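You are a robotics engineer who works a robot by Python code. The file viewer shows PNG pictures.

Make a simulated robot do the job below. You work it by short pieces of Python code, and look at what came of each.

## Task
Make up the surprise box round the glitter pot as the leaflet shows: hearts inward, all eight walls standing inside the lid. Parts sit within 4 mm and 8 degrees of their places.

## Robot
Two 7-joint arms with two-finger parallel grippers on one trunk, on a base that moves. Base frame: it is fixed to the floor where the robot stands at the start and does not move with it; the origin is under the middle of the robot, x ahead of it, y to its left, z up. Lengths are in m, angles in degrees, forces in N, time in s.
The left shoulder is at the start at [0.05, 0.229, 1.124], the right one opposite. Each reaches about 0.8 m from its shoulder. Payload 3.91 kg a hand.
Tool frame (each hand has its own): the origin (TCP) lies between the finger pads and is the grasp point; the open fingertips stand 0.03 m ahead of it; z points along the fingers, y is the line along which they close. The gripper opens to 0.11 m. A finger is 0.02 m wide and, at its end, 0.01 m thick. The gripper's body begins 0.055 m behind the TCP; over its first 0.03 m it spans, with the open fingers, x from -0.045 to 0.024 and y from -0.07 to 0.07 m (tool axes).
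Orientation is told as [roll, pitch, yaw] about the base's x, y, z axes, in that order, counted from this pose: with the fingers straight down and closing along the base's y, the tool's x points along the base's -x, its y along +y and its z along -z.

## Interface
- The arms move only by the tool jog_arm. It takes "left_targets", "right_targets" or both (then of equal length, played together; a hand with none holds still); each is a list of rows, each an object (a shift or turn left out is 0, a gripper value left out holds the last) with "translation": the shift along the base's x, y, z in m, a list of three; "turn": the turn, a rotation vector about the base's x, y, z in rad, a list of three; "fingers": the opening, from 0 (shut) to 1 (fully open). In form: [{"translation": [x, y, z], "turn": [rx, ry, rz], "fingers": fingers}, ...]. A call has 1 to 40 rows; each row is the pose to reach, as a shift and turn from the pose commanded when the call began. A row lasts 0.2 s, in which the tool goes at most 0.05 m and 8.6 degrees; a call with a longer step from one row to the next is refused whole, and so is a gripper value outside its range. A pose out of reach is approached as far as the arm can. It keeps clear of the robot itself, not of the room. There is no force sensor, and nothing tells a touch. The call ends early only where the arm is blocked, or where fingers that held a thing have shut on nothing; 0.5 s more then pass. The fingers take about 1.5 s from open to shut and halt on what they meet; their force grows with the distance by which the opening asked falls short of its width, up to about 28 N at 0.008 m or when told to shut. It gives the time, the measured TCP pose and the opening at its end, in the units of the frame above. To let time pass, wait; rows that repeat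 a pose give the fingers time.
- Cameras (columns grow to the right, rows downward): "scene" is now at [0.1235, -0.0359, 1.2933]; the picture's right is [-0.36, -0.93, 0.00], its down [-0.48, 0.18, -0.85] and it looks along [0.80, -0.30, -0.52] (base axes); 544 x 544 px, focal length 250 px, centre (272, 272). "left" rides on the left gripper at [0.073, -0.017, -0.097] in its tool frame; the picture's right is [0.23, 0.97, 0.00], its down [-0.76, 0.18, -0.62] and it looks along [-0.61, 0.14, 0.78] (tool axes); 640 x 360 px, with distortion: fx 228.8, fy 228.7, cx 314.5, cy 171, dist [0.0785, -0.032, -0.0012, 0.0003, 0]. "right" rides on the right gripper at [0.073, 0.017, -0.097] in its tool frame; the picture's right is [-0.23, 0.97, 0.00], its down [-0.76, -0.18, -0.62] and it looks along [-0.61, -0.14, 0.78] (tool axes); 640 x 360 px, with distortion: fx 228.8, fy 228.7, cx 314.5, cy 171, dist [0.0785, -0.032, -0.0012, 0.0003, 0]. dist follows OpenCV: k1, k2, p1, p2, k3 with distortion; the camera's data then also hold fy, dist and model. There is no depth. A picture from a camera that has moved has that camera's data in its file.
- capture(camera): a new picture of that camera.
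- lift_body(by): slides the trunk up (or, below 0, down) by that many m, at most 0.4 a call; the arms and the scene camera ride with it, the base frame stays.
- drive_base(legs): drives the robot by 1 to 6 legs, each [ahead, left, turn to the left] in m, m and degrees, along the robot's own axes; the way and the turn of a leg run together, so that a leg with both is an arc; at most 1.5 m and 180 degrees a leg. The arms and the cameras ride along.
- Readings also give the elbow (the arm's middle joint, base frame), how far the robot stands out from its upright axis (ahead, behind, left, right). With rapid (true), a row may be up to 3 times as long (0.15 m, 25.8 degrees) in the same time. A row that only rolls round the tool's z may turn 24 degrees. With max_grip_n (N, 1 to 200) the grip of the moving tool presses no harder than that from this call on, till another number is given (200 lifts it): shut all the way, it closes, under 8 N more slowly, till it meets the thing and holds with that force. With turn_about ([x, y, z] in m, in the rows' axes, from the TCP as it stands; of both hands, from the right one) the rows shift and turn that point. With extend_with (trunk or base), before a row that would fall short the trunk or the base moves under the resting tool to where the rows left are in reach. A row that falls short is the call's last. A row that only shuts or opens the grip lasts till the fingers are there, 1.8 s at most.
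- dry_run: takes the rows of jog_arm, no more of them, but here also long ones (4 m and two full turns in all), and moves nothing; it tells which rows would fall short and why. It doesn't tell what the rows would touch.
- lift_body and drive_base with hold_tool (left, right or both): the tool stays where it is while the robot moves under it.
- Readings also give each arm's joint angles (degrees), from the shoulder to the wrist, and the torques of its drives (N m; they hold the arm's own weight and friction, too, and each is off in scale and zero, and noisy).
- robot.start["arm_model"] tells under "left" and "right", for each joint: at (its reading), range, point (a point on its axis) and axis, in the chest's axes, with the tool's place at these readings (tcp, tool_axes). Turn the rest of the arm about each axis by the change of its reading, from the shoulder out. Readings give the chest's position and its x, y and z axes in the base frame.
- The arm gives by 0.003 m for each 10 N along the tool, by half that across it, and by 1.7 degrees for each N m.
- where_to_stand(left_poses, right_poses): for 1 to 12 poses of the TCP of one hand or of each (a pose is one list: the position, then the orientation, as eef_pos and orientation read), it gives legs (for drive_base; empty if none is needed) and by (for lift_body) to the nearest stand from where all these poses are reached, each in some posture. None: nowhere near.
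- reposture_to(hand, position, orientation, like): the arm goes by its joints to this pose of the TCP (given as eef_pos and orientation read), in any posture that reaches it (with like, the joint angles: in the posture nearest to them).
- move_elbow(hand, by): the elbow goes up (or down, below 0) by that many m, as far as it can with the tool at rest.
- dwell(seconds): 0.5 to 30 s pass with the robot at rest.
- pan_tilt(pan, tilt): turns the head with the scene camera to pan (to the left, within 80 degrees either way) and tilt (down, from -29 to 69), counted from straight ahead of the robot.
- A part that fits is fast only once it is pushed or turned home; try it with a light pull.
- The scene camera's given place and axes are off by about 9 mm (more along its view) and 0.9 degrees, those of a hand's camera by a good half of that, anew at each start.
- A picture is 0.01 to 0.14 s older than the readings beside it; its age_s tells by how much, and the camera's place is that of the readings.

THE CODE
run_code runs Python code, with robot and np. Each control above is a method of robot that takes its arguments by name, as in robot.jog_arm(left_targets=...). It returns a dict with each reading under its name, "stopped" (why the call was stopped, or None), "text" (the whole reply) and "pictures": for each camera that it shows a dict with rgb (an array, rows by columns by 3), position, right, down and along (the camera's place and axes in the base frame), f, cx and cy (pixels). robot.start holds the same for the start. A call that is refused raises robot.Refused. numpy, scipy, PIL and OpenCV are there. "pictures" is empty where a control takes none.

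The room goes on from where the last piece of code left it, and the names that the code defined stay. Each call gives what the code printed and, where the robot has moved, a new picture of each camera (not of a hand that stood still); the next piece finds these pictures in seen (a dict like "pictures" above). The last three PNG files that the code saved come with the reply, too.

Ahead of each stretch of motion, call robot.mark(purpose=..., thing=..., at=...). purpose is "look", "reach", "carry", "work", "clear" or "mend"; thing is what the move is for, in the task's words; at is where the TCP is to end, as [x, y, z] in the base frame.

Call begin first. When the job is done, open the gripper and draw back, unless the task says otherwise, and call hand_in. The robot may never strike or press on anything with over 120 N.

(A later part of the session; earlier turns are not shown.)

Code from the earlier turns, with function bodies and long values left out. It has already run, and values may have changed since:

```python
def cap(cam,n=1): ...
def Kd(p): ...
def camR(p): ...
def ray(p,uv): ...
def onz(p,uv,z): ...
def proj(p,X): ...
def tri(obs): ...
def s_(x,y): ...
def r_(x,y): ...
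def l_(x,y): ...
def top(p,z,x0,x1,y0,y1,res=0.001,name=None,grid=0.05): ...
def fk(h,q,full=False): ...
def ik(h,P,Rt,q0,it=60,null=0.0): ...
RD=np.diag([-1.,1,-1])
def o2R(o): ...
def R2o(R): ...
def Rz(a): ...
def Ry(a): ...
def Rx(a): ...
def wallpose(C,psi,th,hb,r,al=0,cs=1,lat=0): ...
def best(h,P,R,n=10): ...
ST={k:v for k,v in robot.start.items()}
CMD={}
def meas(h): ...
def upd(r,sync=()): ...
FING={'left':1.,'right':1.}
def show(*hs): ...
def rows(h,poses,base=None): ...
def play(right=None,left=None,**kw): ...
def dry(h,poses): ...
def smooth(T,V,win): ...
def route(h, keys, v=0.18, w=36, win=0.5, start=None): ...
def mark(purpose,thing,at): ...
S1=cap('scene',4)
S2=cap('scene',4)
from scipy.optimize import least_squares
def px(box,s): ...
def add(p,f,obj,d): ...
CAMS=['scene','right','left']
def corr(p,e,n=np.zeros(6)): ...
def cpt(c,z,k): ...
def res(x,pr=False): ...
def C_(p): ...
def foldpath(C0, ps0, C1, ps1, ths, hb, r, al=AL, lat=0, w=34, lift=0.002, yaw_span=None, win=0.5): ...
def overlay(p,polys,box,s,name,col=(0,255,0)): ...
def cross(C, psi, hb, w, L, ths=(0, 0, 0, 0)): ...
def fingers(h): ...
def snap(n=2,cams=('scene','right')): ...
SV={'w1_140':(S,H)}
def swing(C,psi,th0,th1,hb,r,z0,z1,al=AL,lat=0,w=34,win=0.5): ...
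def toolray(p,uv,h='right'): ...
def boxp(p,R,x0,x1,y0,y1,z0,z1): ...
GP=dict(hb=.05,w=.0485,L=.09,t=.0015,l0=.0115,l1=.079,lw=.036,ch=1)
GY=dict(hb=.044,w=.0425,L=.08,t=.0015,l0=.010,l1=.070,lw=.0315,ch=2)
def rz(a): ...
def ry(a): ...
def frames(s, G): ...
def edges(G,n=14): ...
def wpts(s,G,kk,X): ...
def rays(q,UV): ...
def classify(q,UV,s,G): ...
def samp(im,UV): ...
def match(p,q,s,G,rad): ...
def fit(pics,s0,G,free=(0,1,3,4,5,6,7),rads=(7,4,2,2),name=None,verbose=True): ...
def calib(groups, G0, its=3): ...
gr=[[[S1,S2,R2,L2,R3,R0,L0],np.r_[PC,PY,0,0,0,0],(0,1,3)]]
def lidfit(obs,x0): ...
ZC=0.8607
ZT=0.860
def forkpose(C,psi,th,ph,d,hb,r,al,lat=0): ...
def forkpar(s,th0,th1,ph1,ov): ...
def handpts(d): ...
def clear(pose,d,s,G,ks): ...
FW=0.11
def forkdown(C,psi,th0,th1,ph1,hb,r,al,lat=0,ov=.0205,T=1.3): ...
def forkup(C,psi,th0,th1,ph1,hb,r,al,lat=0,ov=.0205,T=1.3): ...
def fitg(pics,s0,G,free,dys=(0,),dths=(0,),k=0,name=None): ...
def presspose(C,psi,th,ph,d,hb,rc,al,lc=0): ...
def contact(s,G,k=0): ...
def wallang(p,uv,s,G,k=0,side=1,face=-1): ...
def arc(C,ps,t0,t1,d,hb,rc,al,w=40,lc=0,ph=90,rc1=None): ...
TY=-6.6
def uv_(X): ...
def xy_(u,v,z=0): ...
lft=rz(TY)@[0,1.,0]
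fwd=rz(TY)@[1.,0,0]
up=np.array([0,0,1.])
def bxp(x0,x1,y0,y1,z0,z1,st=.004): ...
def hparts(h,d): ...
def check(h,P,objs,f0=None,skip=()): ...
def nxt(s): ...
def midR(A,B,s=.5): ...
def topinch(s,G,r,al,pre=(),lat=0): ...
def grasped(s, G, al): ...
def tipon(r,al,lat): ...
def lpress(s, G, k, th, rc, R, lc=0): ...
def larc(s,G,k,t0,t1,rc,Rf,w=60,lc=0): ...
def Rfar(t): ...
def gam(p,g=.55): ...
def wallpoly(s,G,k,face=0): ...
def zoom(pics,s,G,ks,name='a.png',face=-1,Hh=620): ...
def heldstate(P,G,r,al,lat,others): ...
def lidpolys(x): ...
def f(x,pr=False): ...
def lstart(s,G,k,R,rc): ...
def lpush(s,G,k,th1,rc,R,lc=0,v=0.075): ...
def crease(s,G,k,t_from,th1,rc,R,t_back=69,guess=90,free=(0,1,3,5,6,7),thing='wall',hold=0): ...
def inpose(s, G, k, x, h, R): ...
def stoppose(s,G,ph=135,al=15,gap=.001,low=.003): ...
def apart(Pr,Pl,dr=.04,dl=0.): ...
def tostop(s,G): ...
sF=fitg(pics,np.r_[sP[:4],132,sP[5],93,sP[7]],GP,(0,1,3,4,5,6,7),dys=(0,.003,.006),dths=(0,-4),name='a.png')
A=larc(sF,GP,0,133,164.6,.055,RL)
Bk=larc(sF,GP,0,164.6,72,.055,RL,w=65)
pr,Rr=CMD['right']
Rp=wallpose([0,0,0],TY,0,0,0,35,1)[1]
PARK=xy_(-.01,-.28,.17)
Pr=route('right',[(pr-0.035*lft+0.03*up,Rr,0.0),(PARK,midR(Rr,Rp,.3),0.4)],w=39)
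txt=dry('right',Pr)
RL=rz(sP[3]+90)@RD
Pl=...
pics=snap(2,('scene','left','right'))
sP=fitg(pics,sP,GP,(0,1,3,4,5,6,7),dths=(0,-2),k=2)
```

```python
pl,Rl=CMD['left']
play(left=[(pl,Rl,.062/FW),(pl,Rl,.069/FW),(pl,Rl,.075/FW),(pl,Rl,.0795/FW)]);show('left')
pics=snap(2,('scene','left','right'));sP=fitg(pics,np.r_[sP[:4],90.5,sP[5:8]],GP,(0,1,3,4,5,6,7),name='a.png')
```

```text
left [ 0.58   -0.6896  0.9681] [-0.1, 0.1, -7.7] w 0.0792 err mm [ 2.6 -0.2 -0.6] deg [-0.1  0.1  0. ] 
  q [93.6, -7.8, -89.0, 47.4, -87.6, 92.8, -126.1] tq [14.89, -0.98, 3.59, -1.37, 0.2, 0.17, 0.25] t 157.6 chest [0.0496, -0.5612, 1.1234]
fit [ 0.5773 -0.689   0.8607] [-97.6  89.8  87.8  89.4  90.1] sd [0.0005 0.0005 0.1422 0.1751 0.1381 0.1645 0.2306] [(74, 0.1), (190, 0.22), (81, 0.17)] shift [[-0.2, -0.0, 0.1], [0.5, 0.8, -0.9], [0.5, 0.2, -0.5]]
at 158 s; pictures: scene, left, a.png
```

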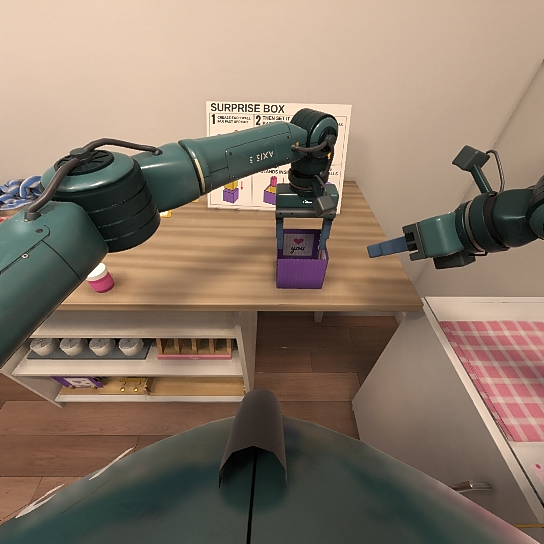

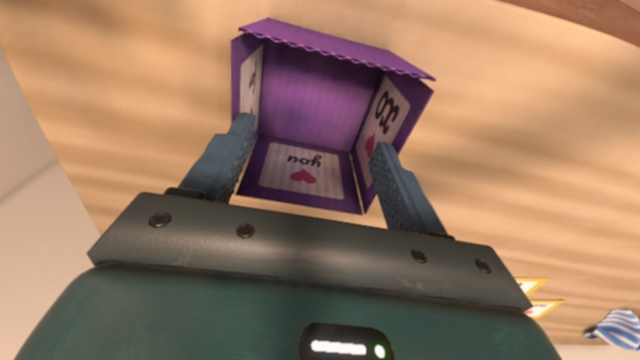

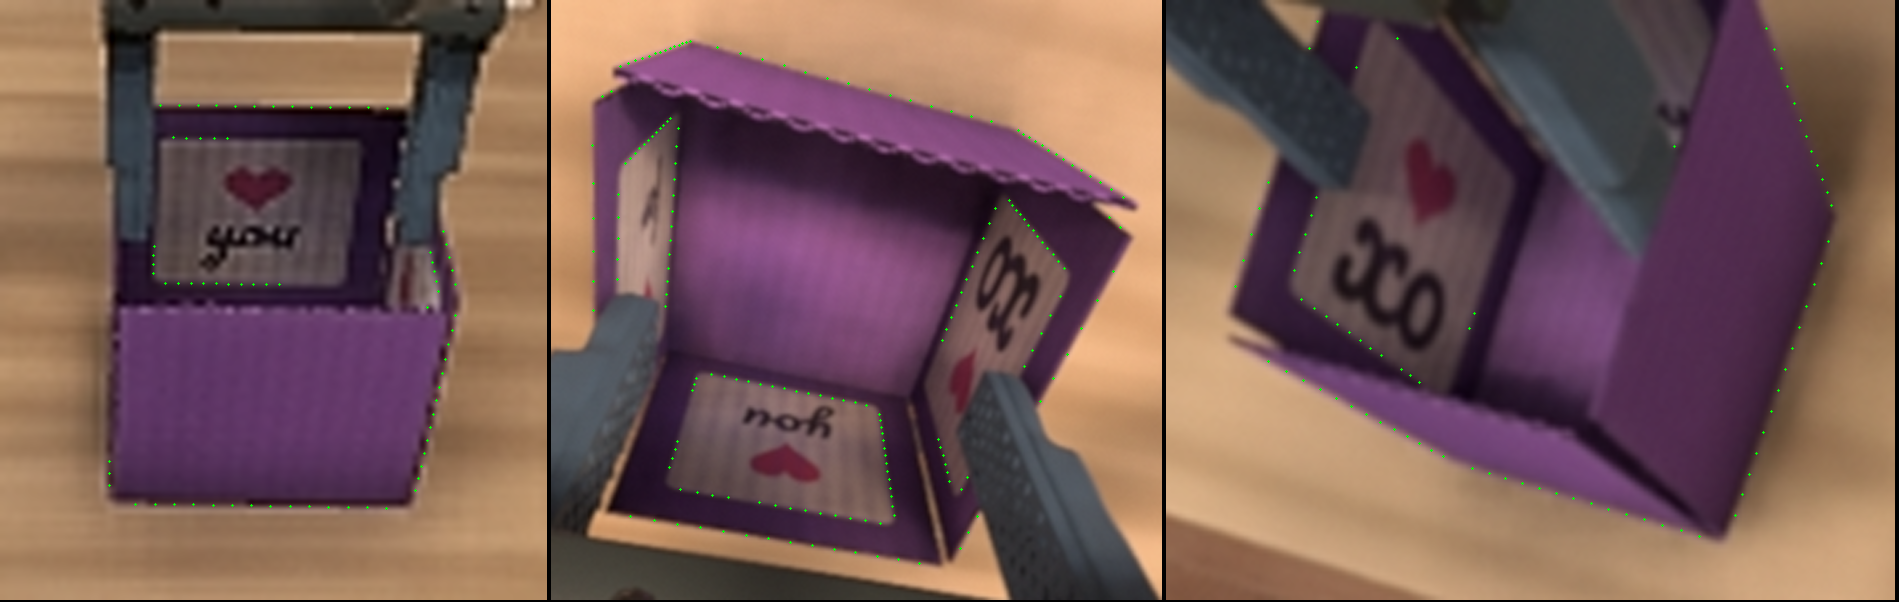

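```python
sPur=sP.copy();CMD['left']=(pl+[.0012,0,0],Rl);pl=CMD['left'][0]
sY=np.r_[.9835,-.2955,ZC,4.4,0,0,0,0]
def sidegrip(s,G,r=.04,tilt=28,dz=0):
    R=rz(s[3])@ry(-tilt)@RD;K=s[:3]+rz(s[3])@[-G['hb']-r,0,0];K[2]=ZT+dz
    return K-R@[.01,0,.03],R
g,Rg=sidegrip(sY,GY);rb=uv_([*ST['chest position'][:2],0]);mv=np.array([-.335,.11])-rb[:2];mvw=mv[0]*fwd+mv[1]*lft;print(mv)
pre=g-0.06*Rg[:,2]+0.02*up
Pl=[(pl,Rl,.07/FW)]+route('left',[(pl+0.05*up,Rl,.07/FW),(pl+0.055*up+0.12*lft+0.05*fwd,midR(Rl,Rg,.5),.8),(pre-mvw,Rg,1.0)],v=.18,win=.4,start=(pl,Rl,.07/FW));check('left',Pl[2:],[(sPur,GP)]);txt=dry('left',Pl);print(txt);assert 'every' in txt
mark('reach','yellow cross',pre);play(left=Pl)
r=upd(robot.drive_base(legs=[[float(mv[0]),float(mv[1]),0]]),['right','left']);show('right','left');print(uv_([*ST['chest position'][:2],0]),ST['robot x, y, heading'])
pics=snap(3,('scene','left','right'));SV['y_pre']=pics
sY=fit(pics[:2]+[S1,S2],sY,GY,free=(0,1,3),name='a.png');sPur=fit((pics[0],pics[2]),sPur,GP)
```

```text
[0.1087 0.1882]
11 rows {'f+:o0w0': (18.8, 0), 'f-:o0w2': (19.8, 0)}
every row is in reach
right [ 0.5847 -0.6403  1.0282] [-11.7, 44.3, -165.0] w 0.0428 err mm [0. 0. 0.] deg [0. 0. 0.] 
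  q [52.1, 69.2, -39.3, 132.0, 75.5, -66.0, -148.7] tq [8.45, 4.14, 5.67, 0.99, -0.05, 0.71, 0.01] t 163.9 chest [0.1779, -0.3882, 1.1248]
left [ 0.862  -0.3077  0.9643] [-0.1, -28.0, 4.2] w 0.109 err mm [0. 0. 0.] deg [0. 0. 0.] 
  q [94.5, 21.6, -97.0, 63.2, -106.8, 70.4, -123.5] tq [15.72, -1.05, 4.33, -1.84, -0.2, -0.04, 0.24] t 163.9 chest [0.1779, -0.3882, 1.1248]
[-0.3361  0.1084 -0.86  ] [0.1771, -0.3899, -6.6]
fit [ 0.9856 -0.294   0.8607] [4.4 0.  0.  0.  0. ] sd [0.0006 0.0006 0.0968] [(274, 0.32), (321, 0.37), (162, 0.22), (232, 0.35)] shift [[-0.0, -0.3, -0.1], [-0.1, 1.6, -1.2], [-0.1, -0.2, 0.0], [-0.0, -0.3, 0.0]]
fit [ 0.577  -0.6897  0.8607] [-97.8  89.8  87.6  89.4  89.7] sd [0.0006 0.0006 0.1438 0.2106 0.4761 0.1797 0.1697] [(155, 0.12), (130, 0.2)] shift [[-0.1, -0.1, -0.1], [0.1, -0.0, -0.3]]
at 164 s; pictures: scene, right, left
```

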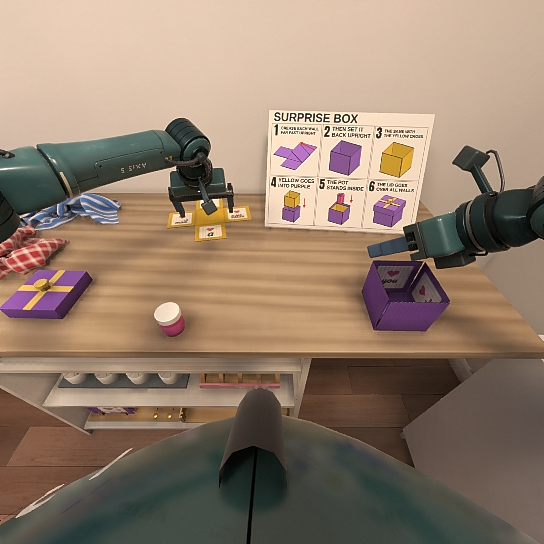

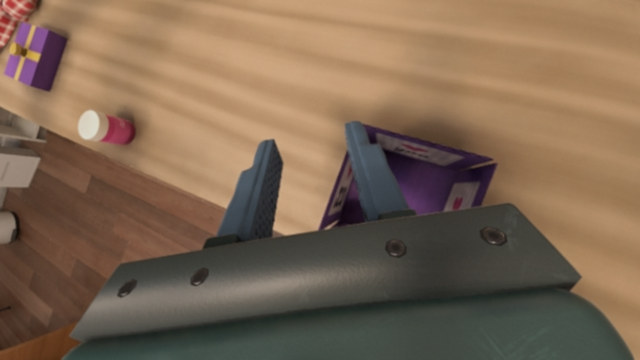

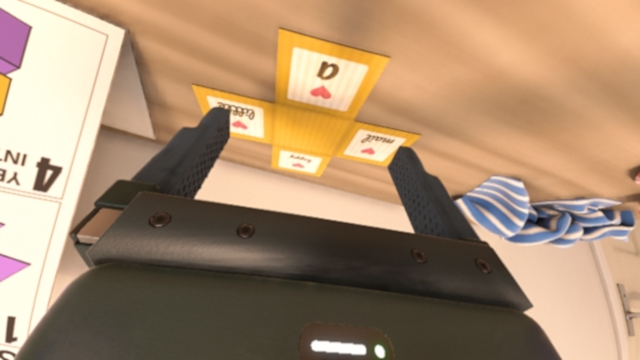

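```python
gr2=[g_ for g_ in gr]
for k,s0,fr in[('w3_hold',np.r_[.5841,-.6106,ZC,1.9,0,0,86.6,84.5],(0,1,3,6,7)),('w12_done',np.r_[.5843,-.6106,ZC,1.8,0,0,89.6,90],(0,1,3,6,7)),('w4_hold',np.r_[.582,-.6253,ZC,1.4,0,87.8,88.2,59.2],(0,1,3,5,6,7)),('w2_press',np.r_[.5832,-.6107,ZC,1.9,0,0,86.6,162.7],(0,1,3,7))]: gr2.append([list(SV[k]),s0,fr])
E_,G_,z_=calib(gr2,GP,its=2)
EE={c:E_[i] for i,c in enumerate(CAMS)}
def geofit(pics,s,G,keys):
    G=dict(G);s=s.copy()
    for rad in(3,2,2):
        Ms=[match(p,C_(p),s,G,rad if p['cam']!='scene' else 1.5) for p in pics];n=len(keys)
        def f(x):
            Gn=dict(G);Gn.update(zip(keys,x[:n]));t=s.copy();t[[0,1,3]]=x[n:n+3];kk,X,D=edges(Gn);W=wpts(t,Gn,kk,X);nz=x[n+3:].reshape(-1,6);o=[(nz/np.array([.0006]*3+[.0015]*3)).ravel()]
            for p,(idx,Um,N),z in zip(pics,Ms,nz):
                r=((proj(corr(p,EE[p['cam']],z),W[idx])-Um)*N).sum(1)/.5;o.append(np.sign(r)*np.sqrt(np.log1p(r*r))*.7)
            return np.concatenate(o)
        so=least_squares(f,np.r_[[G[k] for k in keys],s[[0,1,3]],np.zeros(6*len(pics))],x_scale='jac');G.update(zip(keys,so.x[:n]));s[[0,1,3]]=so.x[n:n+3]
    print({k:round(float(G[k]),5) for k in keys},s);return G,s
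GY,sY=geofit(SV['y_pre'][:2]+[S1,S2],sY,GY,['w','L','l0','l1','lw'])
sY=fit(SV['y_pre'][:2],sY,GY,free=(0,1,3),name='b.png')
```

```text
cost 270.4910368250716 6245
[[ 0.0049  0.0018 -0.0057  0.0187  0.0017 -0.0031]
 [ 0.0001 -0.0015 -0.0007  0.0103  0.0142  0.0072]
 [-0.0013 -0.0012 -0.0081  0.0058 -0.0011 -0.    ]] [[0.0008 0.0007 0.0012 0.0012 0.0012 0.001 ]
 [0.0005 0.0005 0.0007 0.0009 0.0008 0.0009]
 [0.0005 0.0005 0.0008 0.0012 0.0011 0.0011]]
{'hb': np.float64(0.04994), 'w': np.float64(0.04868), 'L': np.float64(0.09014), 't': np.float64(0.0015), 'l0': np.float64(0.01226), 'l1': np.float64(0.07783), 'lw': np.float64(0.0354)} 0.8610014369477306 [0.0001 0.0001 0.0002 0.0001 0.0001 0.0002 0.0001 0.0005]
[ 0.5827 -0.6     0.861 ] [-4.85  0.    0.    0.    0.  ]
[ 0.583  -0.6007  0.8617] [-96.58 139.74   0.     0.     0.     0.31   0.  ]
[ 0.5839 -0.6015  0.861 ] [-96.67  90.1    0.     0.     0.     0.     0.  ]
[ 0.5838 -0.6011  0.861 ] [-96.77  70.39   0.     0.     0.     0.     0.  ]
[ 0.583  -0.6022  0.8603] [-96.6  152.11   0.     0.     0.     0.09   0.  ]
[ 0.5822 -0.6015  0.861 ] [-96.67  83.02   0.     0.     0.     0.     0.  ]
[ 0.5845 -0.6105  0.861 ] [ 1.77  0.    0.   86.82 84.54]
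[ 0.5843 -0.6105  0.861 ] [ 1.78  0.    0.   89.59 89.89]
[ 0.5819 -0.6252  0.861 ] [ 1.33  0.   87.68 88.12 59.27]
[ 0.5836 -0.6105  0.861 ] [  1.78   0.     0.    86.6  162.6 ]
[[0.0, -0.0, 0.1], [-0.2, 0.1, -0.3], [-0.3, -0.6, -0.1], [0.1, -0.4, 0.1], [-0.2, 0.6, 0.2], [-0.1, 0.4, -0.0], [-0.2, 0.1, -0.1], [0.1, 0.1, -0.1], [-0.0, -0.2, 0.1], [0.1, -0.0, -0.0], [-0.1, 0.0, 0.3], [-0.1, -0.0, -0.0], [0.2, -0.1, 0.7], [0.3, 0.1, -0.1], [-0.1, -0.1, 0.2], [-0.0, 0.2, -0.2], [-0.1, -0.3, -0.4], [-0.0, -0.2, 0.1], [0.2, -0.1, -0.3], [-0.1, 0.4, -0.5], [-0.1, -0.1, 0.3], [0.1, -0.3, -0.4], [-0.3, -0.3, 0.1], [0.0, -0.1, 0.2], [0.2, 0.7, 0.0], [0.8, 0.0, 0.1], [-0.0, 0.0, 0.1], [0.2, -0.1, -0.4], [-0.2, 0.2, 0.1]]
{'w': 0.04372, 'L': 0.0804, 'l0': 0.01079, 'l1': 0.06935, 'lw': 0.0313} [ 0.9854 -0.2941  0.8607  4.4614  0.      0.      0.      0.    ]
fit [ 0.9857 -0.294   0.8607] [4.5 0.  0.  0.  0. ] sd [0.0006 0.0006 0.1032] [(281, 0.2), (320, 0.12)] shift [[-0.1, -0.2, 0.0], [-0.2, 0.6, -0.5]]
at 164 s; pictures: b.png
```

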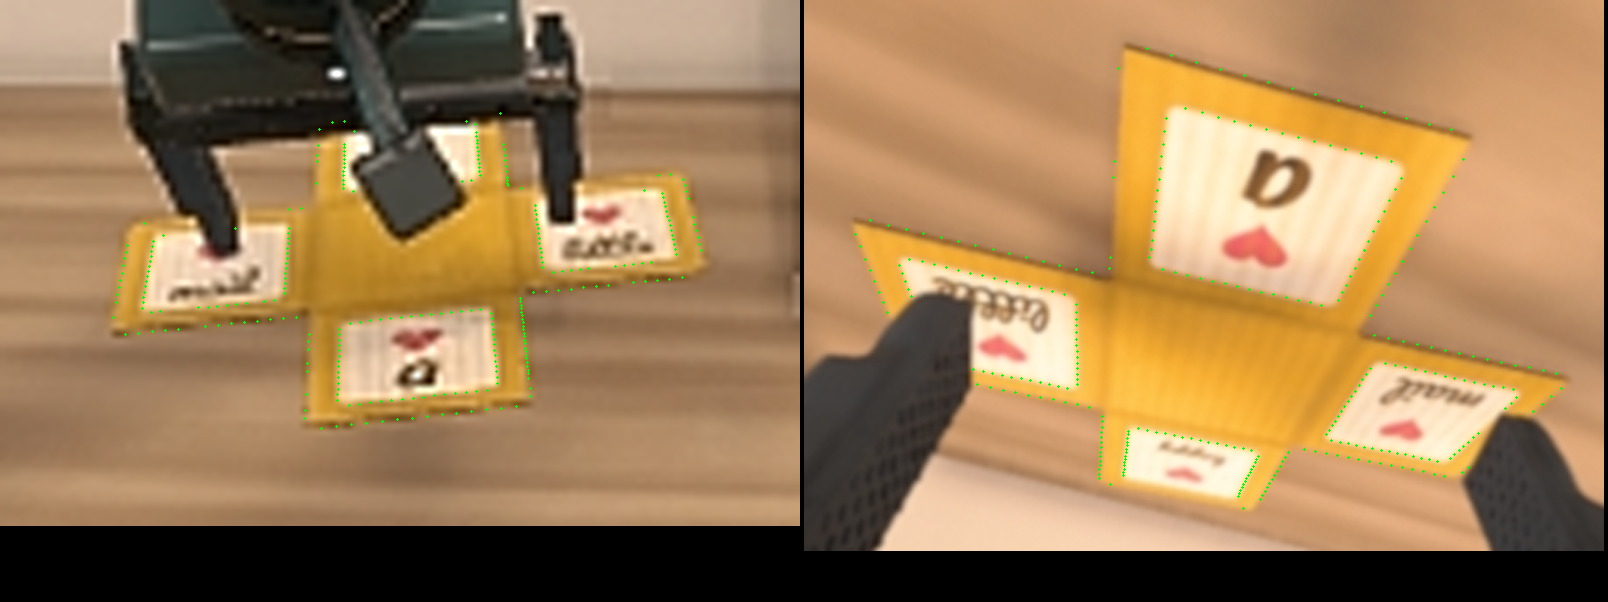

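```python
GY.update(hb=.0443,L=.0801,l0=.0105,l1=.06905)
g,Rg=sidegrip(sY,GY,.04,22,-0.0006)
P=route('left',[(g+0.015*up,Rg,1.0),(g,Rg,1.0,.025)],v=.12,win=.4);txt=dry('left',P);print(txt);assert 'every' in txt
mark('reach','yellow cross',g);play(left=P);show('left')
HL=snap(2,('left',))[0];overlay(HL,fingers('left'),(150,30,480,230),4,'a.png')
```

```text
every row is in reach
left [ 0.9007 -0.2998  0.8908] [0.0, -22.0, 4.7] w 0.1093 err mm [ 1.   0.9 -0.2] deg [-0.   0.   0.2] 
  q [86.0, 9.7, -95.4, 34.3, -101.2, 65.8, -140.4] tq [15.69, -1.84, 2.72, -1.41, -0.06, -0.29, 0.18] t 165.7 chest [0.1783, -0.3877, 1.1248]
at 166 s; pictures: scene, left, a.png
```

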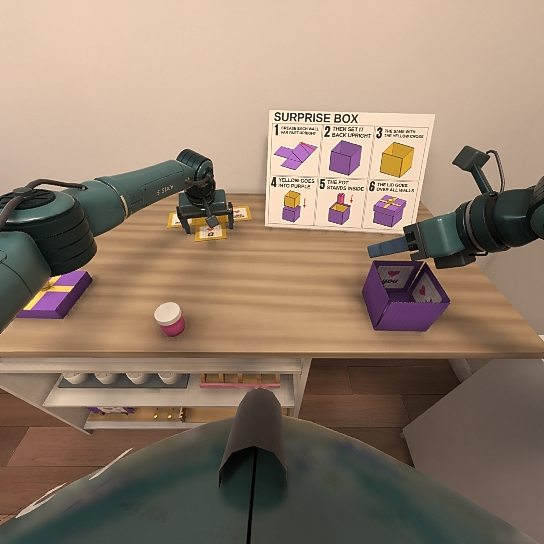

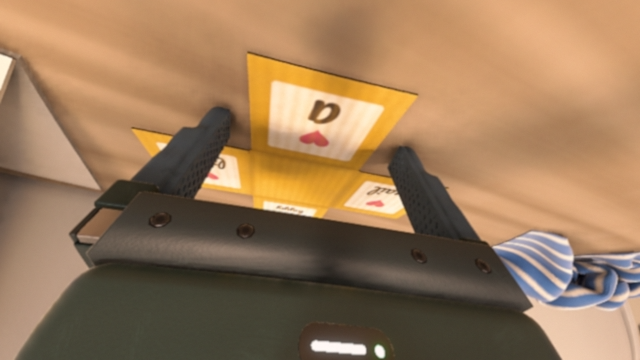

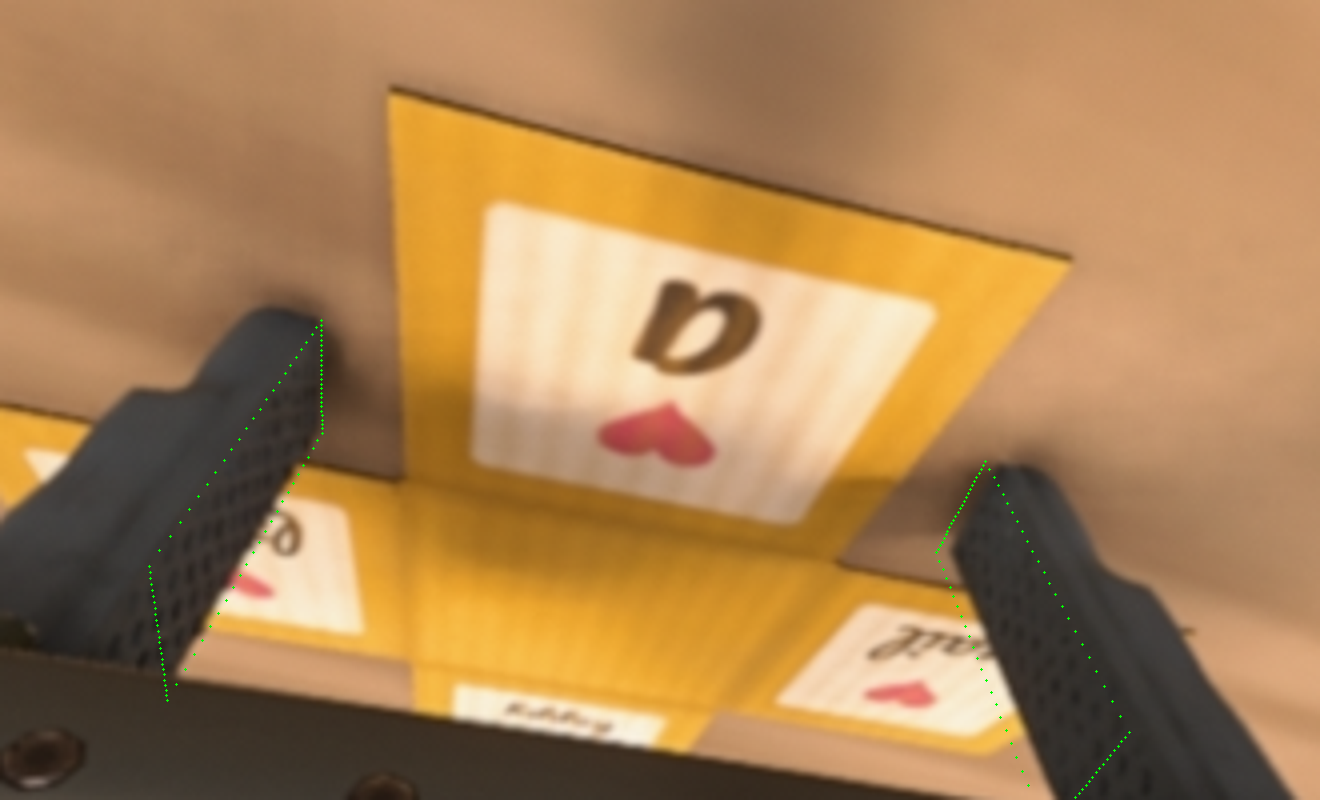

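```python
play(left=[(g-0.0006*up,Rg,1.0),(g-0.0006*up,Rg,0.076/FW)],max_grip_n=10);show('left')
pics=snap(2,('scene','left'));sY=fit(pics,sY,GY,free=(0,1,3))
```

```text
left [ 0.8988 -0.3005  0.8915] [0.0, -22.1, 4.5] w 0.0845 err mm [-0.9  0.2  1.1] deg [ 0.  -0.1  0. ] 
  q [86.0, 9.8, -95.4, 34.5, -101.2, 65.7, -140.3] tq [14.91, -0.67, 2.16, -1.08, 0.05, 0.09, 0.2] t 168.5 chest [0.178, -0.3878, 1.1248]
fit [ 0.9852 -0.2951  0.8607] [4.5 0.  0.  0.  0. ] sd [0.0006 0.0006 0.1074] [(174, 0.23), (241, 0.22)] shift [[0.0, -0.1, -0.0], [0.0, 0.2, -0.2]]
at 168 s; pictures: scene, left
```

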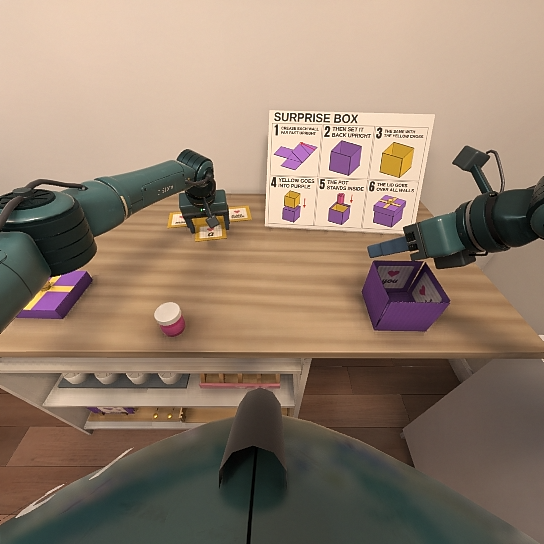

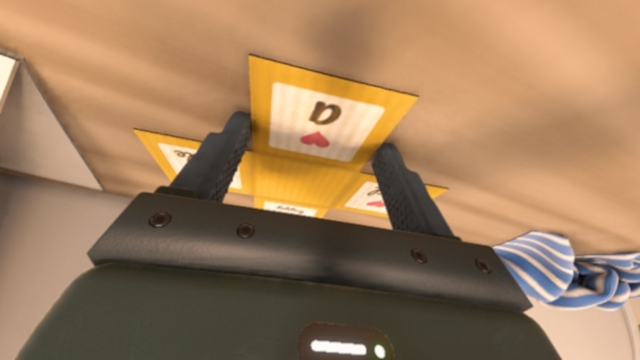

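```python
def ypose(u,v,psi,dz): return sidegrip(np.r_[xy_(u,v),psi],GY,.04,22,dz)
mark('carry','yellow cross',ypose(.078,.115,TY,0)[0])
play(left=route('left',[(g+0.004*up-0.003*fwd,Rg),(g+0.0045*up-0.03*fwd,Rg)],v=.08,win=.3));show('left')
pics=snap(2,('scene','left'));t=sY.copy();t[:3]-=0.03*fwd;t=fit(pics,t,GY,free=(0,1,3));assert ST['left_grip_width']>.082
r=upd(robot.drive_base(legs=[[-0.115,0,0]]),['right','left']);show('left');print(uv_([*ST['chest position'][:2],0]))
assert ST['left_grip_width']>.082
P=route('left',[ypose(.215,.135,-4,.003),ypose(.11,.115,TY,.003),(*ypose(.078,.115,TY,.0012),None,.07)],v=.14,win=.5);txt=dry('left',P);print(txt);assert 'every' in txt;assert apart([CMD['right']],P,.04,.085)>.02
play(left=P);show('left')
pics=snap(2,('scene','left','right'));sY=fit(pics,np.r_[xy_(.078,.115,ZC-ZT),TY,0,0,0,0],GY,free=(0,1,3));print(uv_(sY))
```

```text
left [ 0.8711 -0.2957  0.896 ] [0.0, -22.1, 4.5] w 0.0845 err mm [1.2 1.6 0.5] deg [ 0.  -0.1  0. ] 
  q [87.7, 18.3, -97.2, 52.5, -103.9, 67.4, -130.2] tq [15.99, -0.98, 4.13, -1.44, -0.07, -0.09, 0.27] t 169.5 chest [0.1783, -0.3877, 1.1248]
fit [ 0.9592 -0.2896  0.8607] [4.5 0.  0.  0.  0. ] sd [0.0006 0.0006 0.1113] [(179, 0.28), (215, 0.44)] shift [[0.1, 0.1, 0.1], [0.2, -1.2, 0.7]]
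left [ 0.7552 -0.2821  0.8969] [0.0, -22.2, 4.8] w 0.0845 err mm [0. 0. 0.] deg [0. 0. 0.] 
  q [87.7, 18.2, -97.1, 52.3, -103.8, 67.4, -130.3] tq [16.22, -1.34, 4.14, -1.59, -0.04, -0.04, 0.22] t 171.0 chest [0.0628, -0.3748, 1.1245]
[-0.452   0.1085 -0.86  ]
every row is in reach
hands apart 0.117 12
left [ 0.505  -0.4172  0.891 ] [-0.2, -22.0, -6.4] w 0.0845 err mm [ 0.7  2.2 -1.8] deg [-0.2  0.   0.1] 
  q [90.5, 17.2, -101.1, 106.6, -115.0, 79.8, -86.4] tq [11.28, -0.15, 4.21, -0.59, -0.06, 0.29, 0.19] t 174.8 chest [0.0624, -0.3748, 1.1245]
fit [ 0.588  -0.428   0.8607] [-6.6  0.   0.   0.   0. ] sd [0.0005 0.0005 0.0948] [(139, 0.28), (148, 0.64), (258, 0.43)] shift [[-0.2, 0.5, 0.1], [-1.1, -0.6, 1.5], [-0.7, 0.7, 1.3]]
[0.0758 0.116  0.0007]
at 175 s; pictures: scene, right, left
```

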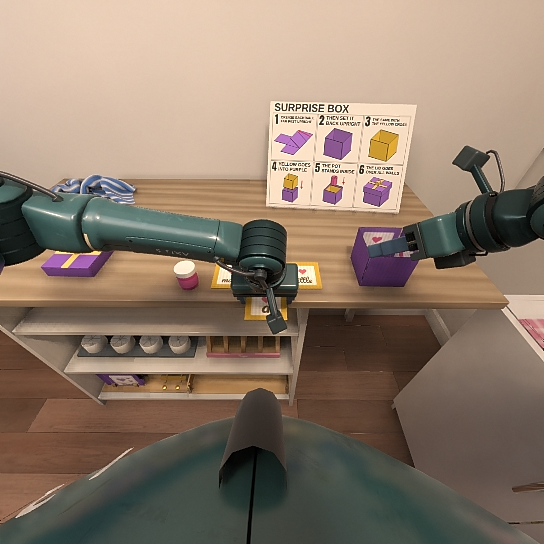

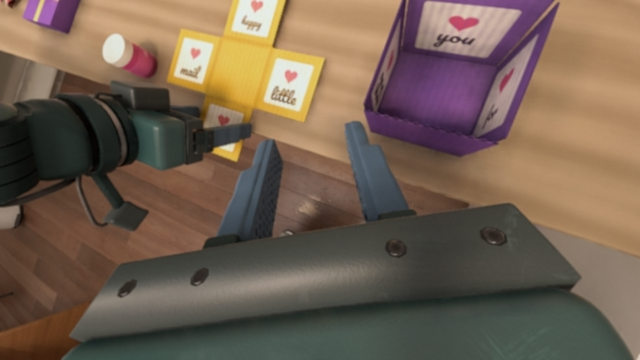

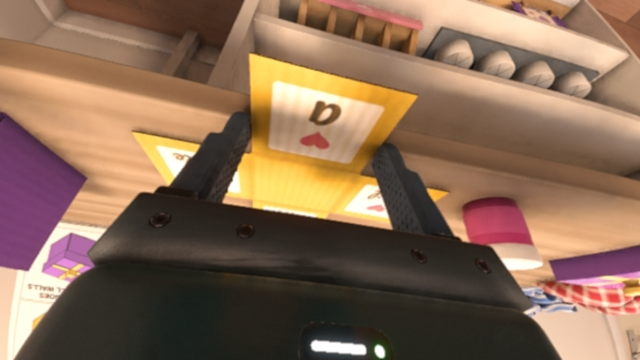

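```python
pl,Rl=CMD['left'];RL=rz(TY)@RD;WAIT=xy_(.09,.35,.16)
mark('clear','yellow cross',WAIT);play(left=[(pl,Rl,1.0)],max_grip_n=18)
pics=snap(2,('scene','left','right'));GY,sY=geofit(pics,sY,GY,['w','L','l0','l1','lw']);print(uv_(sY))
Pl=route('left',[(pl+0.06*up,Rl,1.0),(WAIT,RL,0.0)],v=.2,win=.4)
Pr=[CMD['right']]*4+topinch(sY,GY,.0943,35);check('right',Pr,[(sY,GY),(sPur,GP)]);assert apart(Pr,Pl,.05,.11)>.04
print(dry('right',Pr[:10]),dry('left',Pl))
mark('reach','first wall of the yellow cross',Pr[-1][0]);play(right=Pr,left=Pl);show()
pics=snap(2,('scene','right','left'));ps0=sY[3];sY=fit(pics,sY,GY,free=(0,1,3),name='a.png');r_w,lat=grasped(sY,GY,35)
```

```text
{'w': 0.04301, 'L': 0.08041, 'l0': 0.01043, 'l1': 0.06922, 'lw': 0.03116} [ 0.5897 -0.4285  0.8607 -6.6769  0.      0.      0.      0.    ]
[0.0776 0.1157 0.0007]
23 rows {'f-:o0w0': (10.2, 22), 'f+:o0w0': (10.2, 22)}
hands apart 0.102 1
right hand would fall short: row 9, 10 (row 9: joint 4 at its end (1 is at the shoulder); short by 0.03 m and 7.0 degrees; the last pose is in reach with the trunk moved by 0.05 m; with extend_with the robot looks for a place from which the rows are in reach) every row is in reach
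time_s: 178.0
left_eef_pos: [0.6114, -0.2269, 1.0102]
left_orientation: [-0.1, -3.0, -6.6]
left_grip_width: 0.0541
left_joint angles: [99.2, 39.3, -90.1, 85.0, -85.5, 94.2, -134.4]
left_joint torques: [14.03, -1.93, 5.28, -1.07, 0.04, 0.18, 0.17]
left_elbow: [0.4068, -0.0024, 1.1663]
right_eef_pos: [0.4526, -0.5351, 0.9941]
right_orientation: [17.5, 51.1, -135.5]
right_grip_width: 0.0457
right_joint angles: [51.1, 53.0, -53.6, 144.0, 37.9, -75.4, -142.8]
right_joint torques: [8.77, 2.83, 4.76, 2.13, -0.39, 0.51, 0.02]
right_elbow: [0.2229, -0.8621, 1.0081]
right hand out of reach, approached as far as the arm can: row 9 (row 9: joint 4 at its end (1 is at the shoulder); short by 0.034 m and 7.0 degrees)
left joints allow a turn about the tool's z of: [30.0, -310.0]
right joints allow a turn about the tool's z of: [220.0, -90.0]
trunk travel left (down, up): [-0.344, 0.159]
robot x, y, heading: [0.0602, -0.3772, -6.3]
stands out: [0.572, 0.295, 0.472, 0.536]
chest position: [0.0626, -0.3749, 1.1245]
chest axes: [[0.9938, -0.1111, 0.0], [0.1111, 0.9938, 0.0002], [0.0, -0.0002, 1.0]]
head pan, tilt: [-0.1, 45.0]
Traceback (most recent call last):
  File "code65", line 7, in <module>
    mark('reach','first wall of the yellow cross',Pr[-1][0]);play(right=Pr,left=Pl);show()
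                                                             ~~~~^^^^^^^^^^^^^^^^^^
  File "code7", line 43, in play
    raise RuntimeError('short')
RuntimeError: short
at 178 s; pictures: scene, right, left
```

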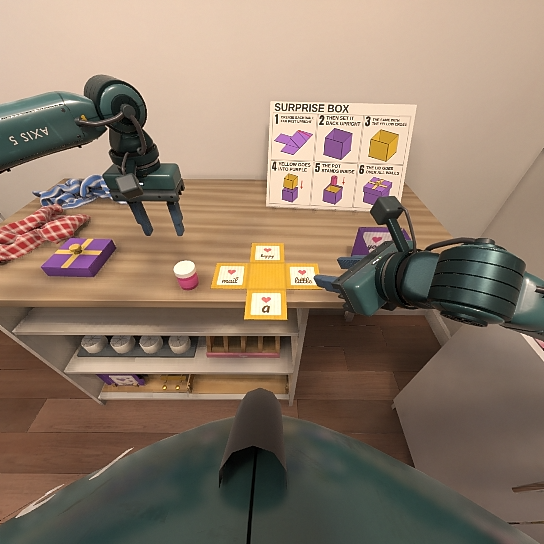

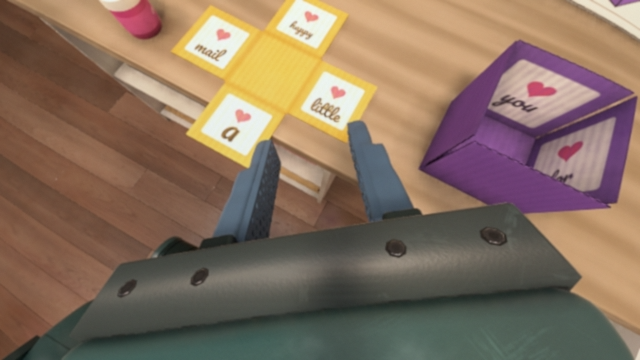

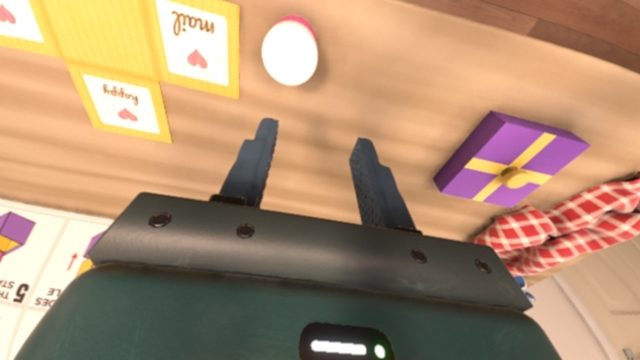

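```python
def ok(h,P):
    Q=P if len(P)<=40 else P[1::2]
    txt=dry(h,Q)
    if 'every' not in txt: raise RuntimeError(txt)
pr,Rr=CMD['right'];FING['left']=.5
Pr=topinch(sY,GY,.0943,35,pre=[(xy_(-.05,.09,.115),midR(Rr,Rp,.12),.45)]);check('right',Pr,[(sY,GY),(sPur,GP)]);ok('right',Pr)
Pl=route('left',[(WAIT,RL,0.0)],v=.08,win=.4);assert apart(Pr,Pl,.05,.05)>.04
mark('reach','first wall of the yellow cross',Pr[-1][0]);play(right=Pr,left=Pl);show()
pics=snap(2,('scene','right','left'));ps0=sY[3];sY=fit(pics,sY,GY,free=(0,1,3),name='b.png');r_w,lat=grasped(sY,GY,35);L5=pics[2]
```

```text
18 rows {'f-:o0w0': (10.2, 17), 'f+:o0w0': (10.2, 17)}
hands apart 0.225 4
right [ 0.453  -0.4136  0.8622] [89.7, -0.1, -61.5] w 0.0224 err mm [ 1.  -1.2  1.5] deg [-0.2  0.2  0.2] 
  q [52.9, 34.3, -109.1, 118.9, -55.9, -63.4, -162.7] tq [9.76, 0.59, 4.53, 5.09, -0.61, -0.42, 0.0] t 183.2 chest [0.0626, -0.3748, 1.1246]
fit [ 0.5891 -0.4283  0.8607] [-6.8  0.   0.   0.   0. ] sd [0.0006 0.0005 0.1114] [(324, 0.22), (62, 0.38), (120, 0.2)] shift [[-0.2, 0.1, -0.0], [0.8, 0.2, 0.1], [0.2, -0.1, 0.1]]
TCP on wall [-0.0931 -0.0009  0.0007]
at 183 s; pictures: scene, right, left, b.png
```

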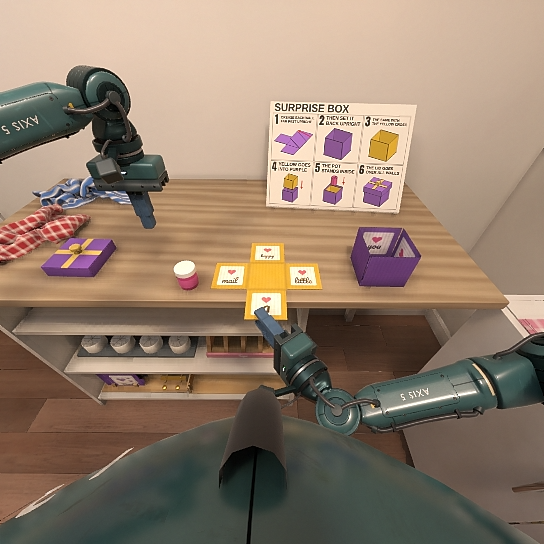

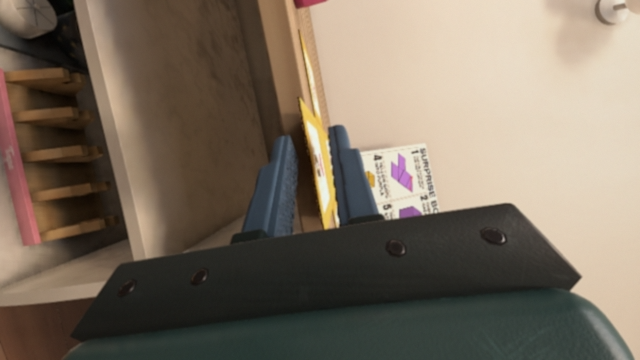

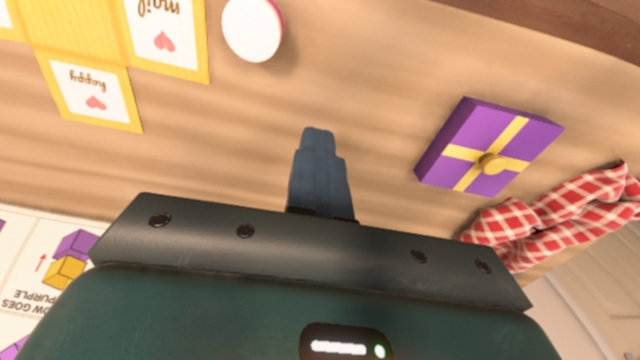

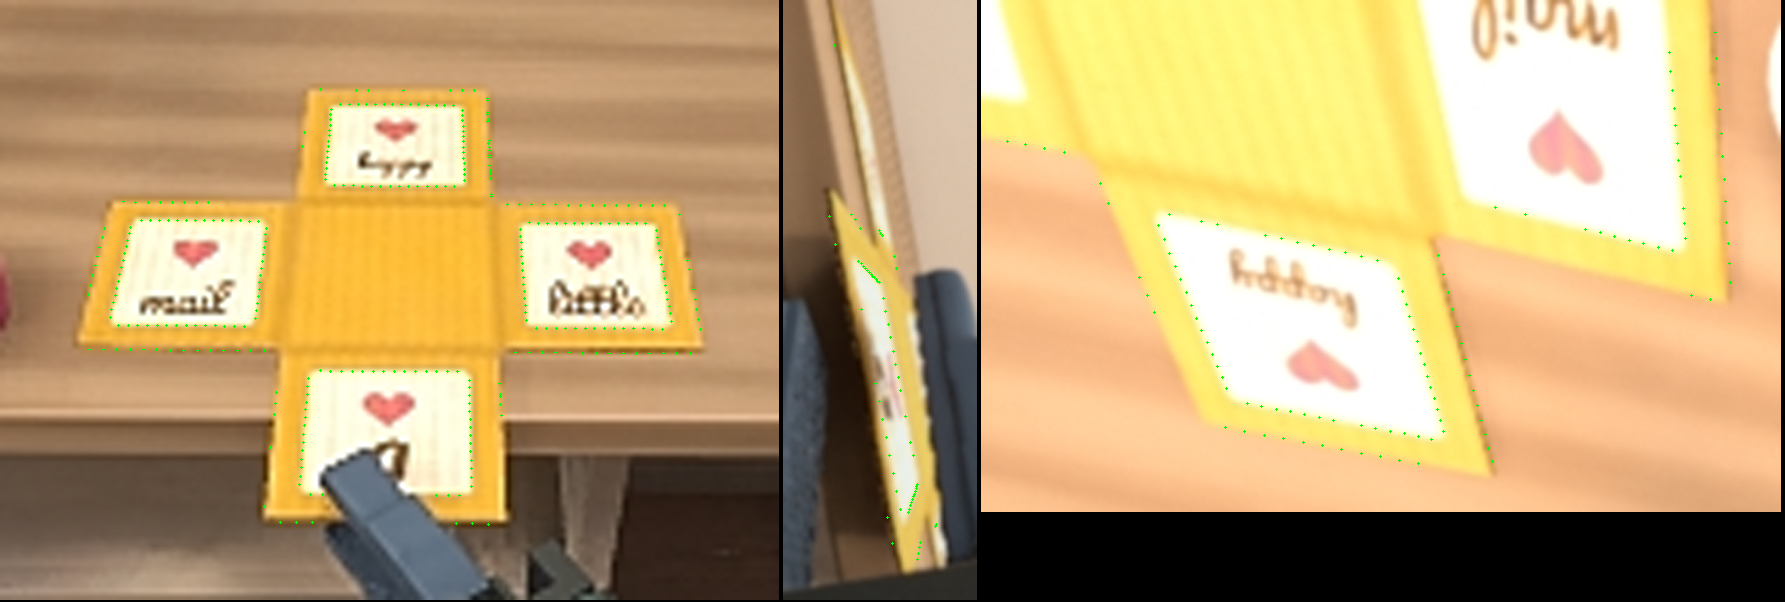

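```python
CMD['right']=((CMD['right'][0]+meas('right')[0])/2,CMD['right'][1])
HB=GY['hb']
def fullcrease(s,ps0,r_w,lat,C1,ps1,thing):
    C0=CMD['right'][0]-(wallpose([0,0,0],ps0,0,HB,r_w,35,1,lat)[0])
    F=foldpath(C0,ps0,C1,ps1,[0,152.5],HB,r_w,35,lat,w=39,lift=.0008,yaw_span=(8,140),win=.4)
    rc,lc=tipon(r_w,35,lat)
    D=[presspose(C1,ps1,t,ph,.009,HB,rc,35,lc) for t,ph in[(152.5,151),(156,148.5),(160,146),(162.6,144.5)]]
    hs=heldstate(F,GY,r_w,35,lat,s[5:8]);check('right',F,[(hs,GY),(sPur,GP)],0,skip=[(0,0)]);check('right',D,[(sPur,GP)],.009/FW);ok('right',F+D);assert apart(F,[CMD['left']],0,0)>.03
    mark('work',thing,D[-1][0])
    play(right=[(*CMD['right'],0.0)],max_grip_n=18);play(right=F+[(*F[-1],.009/FW)]+D);show()
    pics=snap();sF=fitg(pics,np.r_[C1,ps1,163,s[5:8]],GY,(0,1,3,4)+((7,) if s[7] else()),dys=(0,.005),dths=(0,-4));contact(sF,GY);zoom(pics,sF,GY,[0],Hh=500);return sF,rc,lc
C1=xy_(.078,.115,ZC-ZT);ps1=-96.6
sF,rc,lc=fullcrease(sY,ps0,r_w,lat,C1,ps1,'first wall of the yellow cross')
```

```text
26 rows {'body:tab': (11.1, 25), 'body:o0w2': (11.1, 25), 'cam:o1w0': (12.2, 25)}
4 rows {'f+:tab': (4.7, 3), 'body:tab': (8.3, 3), 'cam:o0w0': (11.9, 0)}
hands apart 0.1 12
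right [ 0.5846 -0.4723  0.8958] [-60.2, 19.4, 143.8] w 0.0088 err mm [ 0.4 -0.7  1.7] deg [ 0.4 -0.2  0.3] 
  q [35.6, 31.3, -45.6, 105.3, 47.9, -44.6, -112.1] tq [11.26, 0.66, 4.62, 4.66, 0.05, 0.82, 0.05] t 191.1 chest [0.0613, -0.3747, 1.126]
fit [ 0.5906 -0.4301  0.8607] [-96.6 162.4   0.    0.    0. ] sd [0.0006 0.0005 0.1014 0.4954] [(187, 0.21), (142, 0.39)] shift [[-0.3, -0.0, 0.1], [-1.1, 0.3, -0.9]]
contact in wall frame [-0.0632  0.0078 -0.0023] rim in tool [-0.0074  0.003   0.0126] 0.0044
at 191 s; pictures: scene, right, a.png
```

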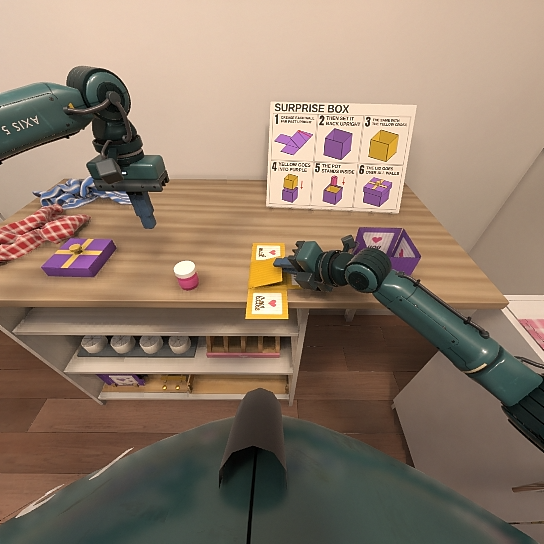

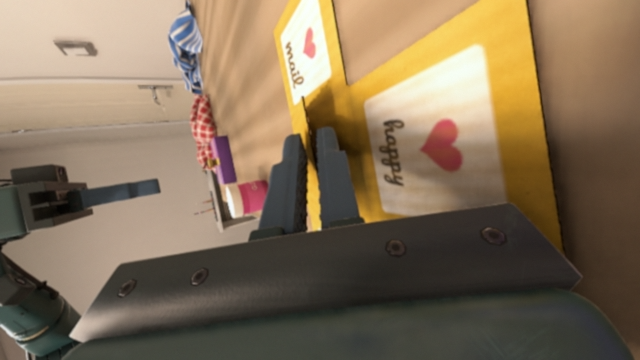

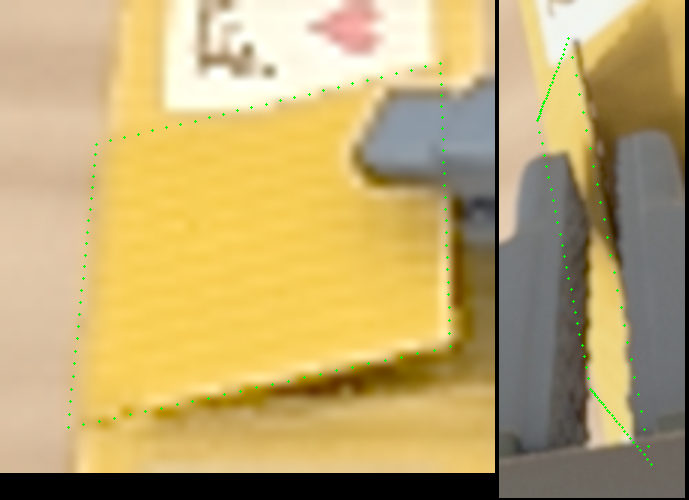

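```python
def setback(s,r_w,lat,rc,lc,C1,ps1,thing,hold=3.4,C2=None,ps2=None,th=89.6):
    upd(robot.dwell(seconds=hold))
    U=[(*presspose(C1,ps1,t,ph,d,HB,rc,35,lc),.009/FW) for t,ph,d in[(159.5,146.5,.009),(155.5,149,.008),(152.5,151,.004)]]
    b=wallpose(C1+[0,0,.0005],ps1,152,HB,r_w,35,1,lat);C2=C1 if C2 is None else C2;ps2=ps1 if ps2 is None else ps2
    F=[wallpose(C1+(C2-C1)*u+[0,0,.0006],ps1+(ps2-ps1)*u,152+(th-152)*u,HB,r_w,35,1,lat) for u, in smooth([0,1.7],[[0],[1]],.5)];ok('right',U+F)
    mark('work',thing,F[-1][0]);play(right=U+[b,(*b,0.0)]+F)
    mark('clear',thing,F[-1][0]);play(right=[(*F[-1],0.27)]);show()
    pics=snap(2,('scene','right','left'));SV[thing]=pics
    return fitg(pics,np.r_[C2,ps2,89,s[5:8]],GY,(0,1,3,4)+((7,) if s[7] else()),dths=(0,-5,5),name='a.png')
sY=setback(sY,r_w,lat,rc,lc,C1,ps1,'first wall of the yellow cross')
fit(SV['first wall of the yellow cross'][:2],sPur,GP);
```

```text
right [ 0.5954 -0.3847  0.9557] [0.1, 34.9, 173.6] w 0.0297 err mm [ 1.1 -0.2  1.3] deg [0.3 0.1 0.1] 
  q [69.9, 3.1, -68.8, 88.3, 33.7, -98.4, -110.2] tq [14.69, -2.14, 5.33, 3.1, -0.4, 0.16, 0.01] t 199.6 chest [0.062, -0.3744, 1.124]
fit [ 0.5912 -0.4296  0.8607] [-96.5  89.2   0.    0.    0. ] sd [0.0005 0.0005 0.084  0.1565] [(262, 0.26), (273, 0.28), (90, 0.15)] shift [[-0.1, 0.1, -0.2], [0.4, 0.1, 0.3], [0.2, 0.1, 0.5]]
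fit [ 0.5777 -0.6901  0.8607] [-97.7  89.6  87.9  89.6  89.7] sd [ 0.0018  0.0016  0.6057  1.5001 14.9751  0.666   0.9644] [(64, 0.09)] shift [[-0.0, -0.0, -0.0], [0.0, 0.0, 0.0]]
at 200 s; pictures: scene, right, a.png
```

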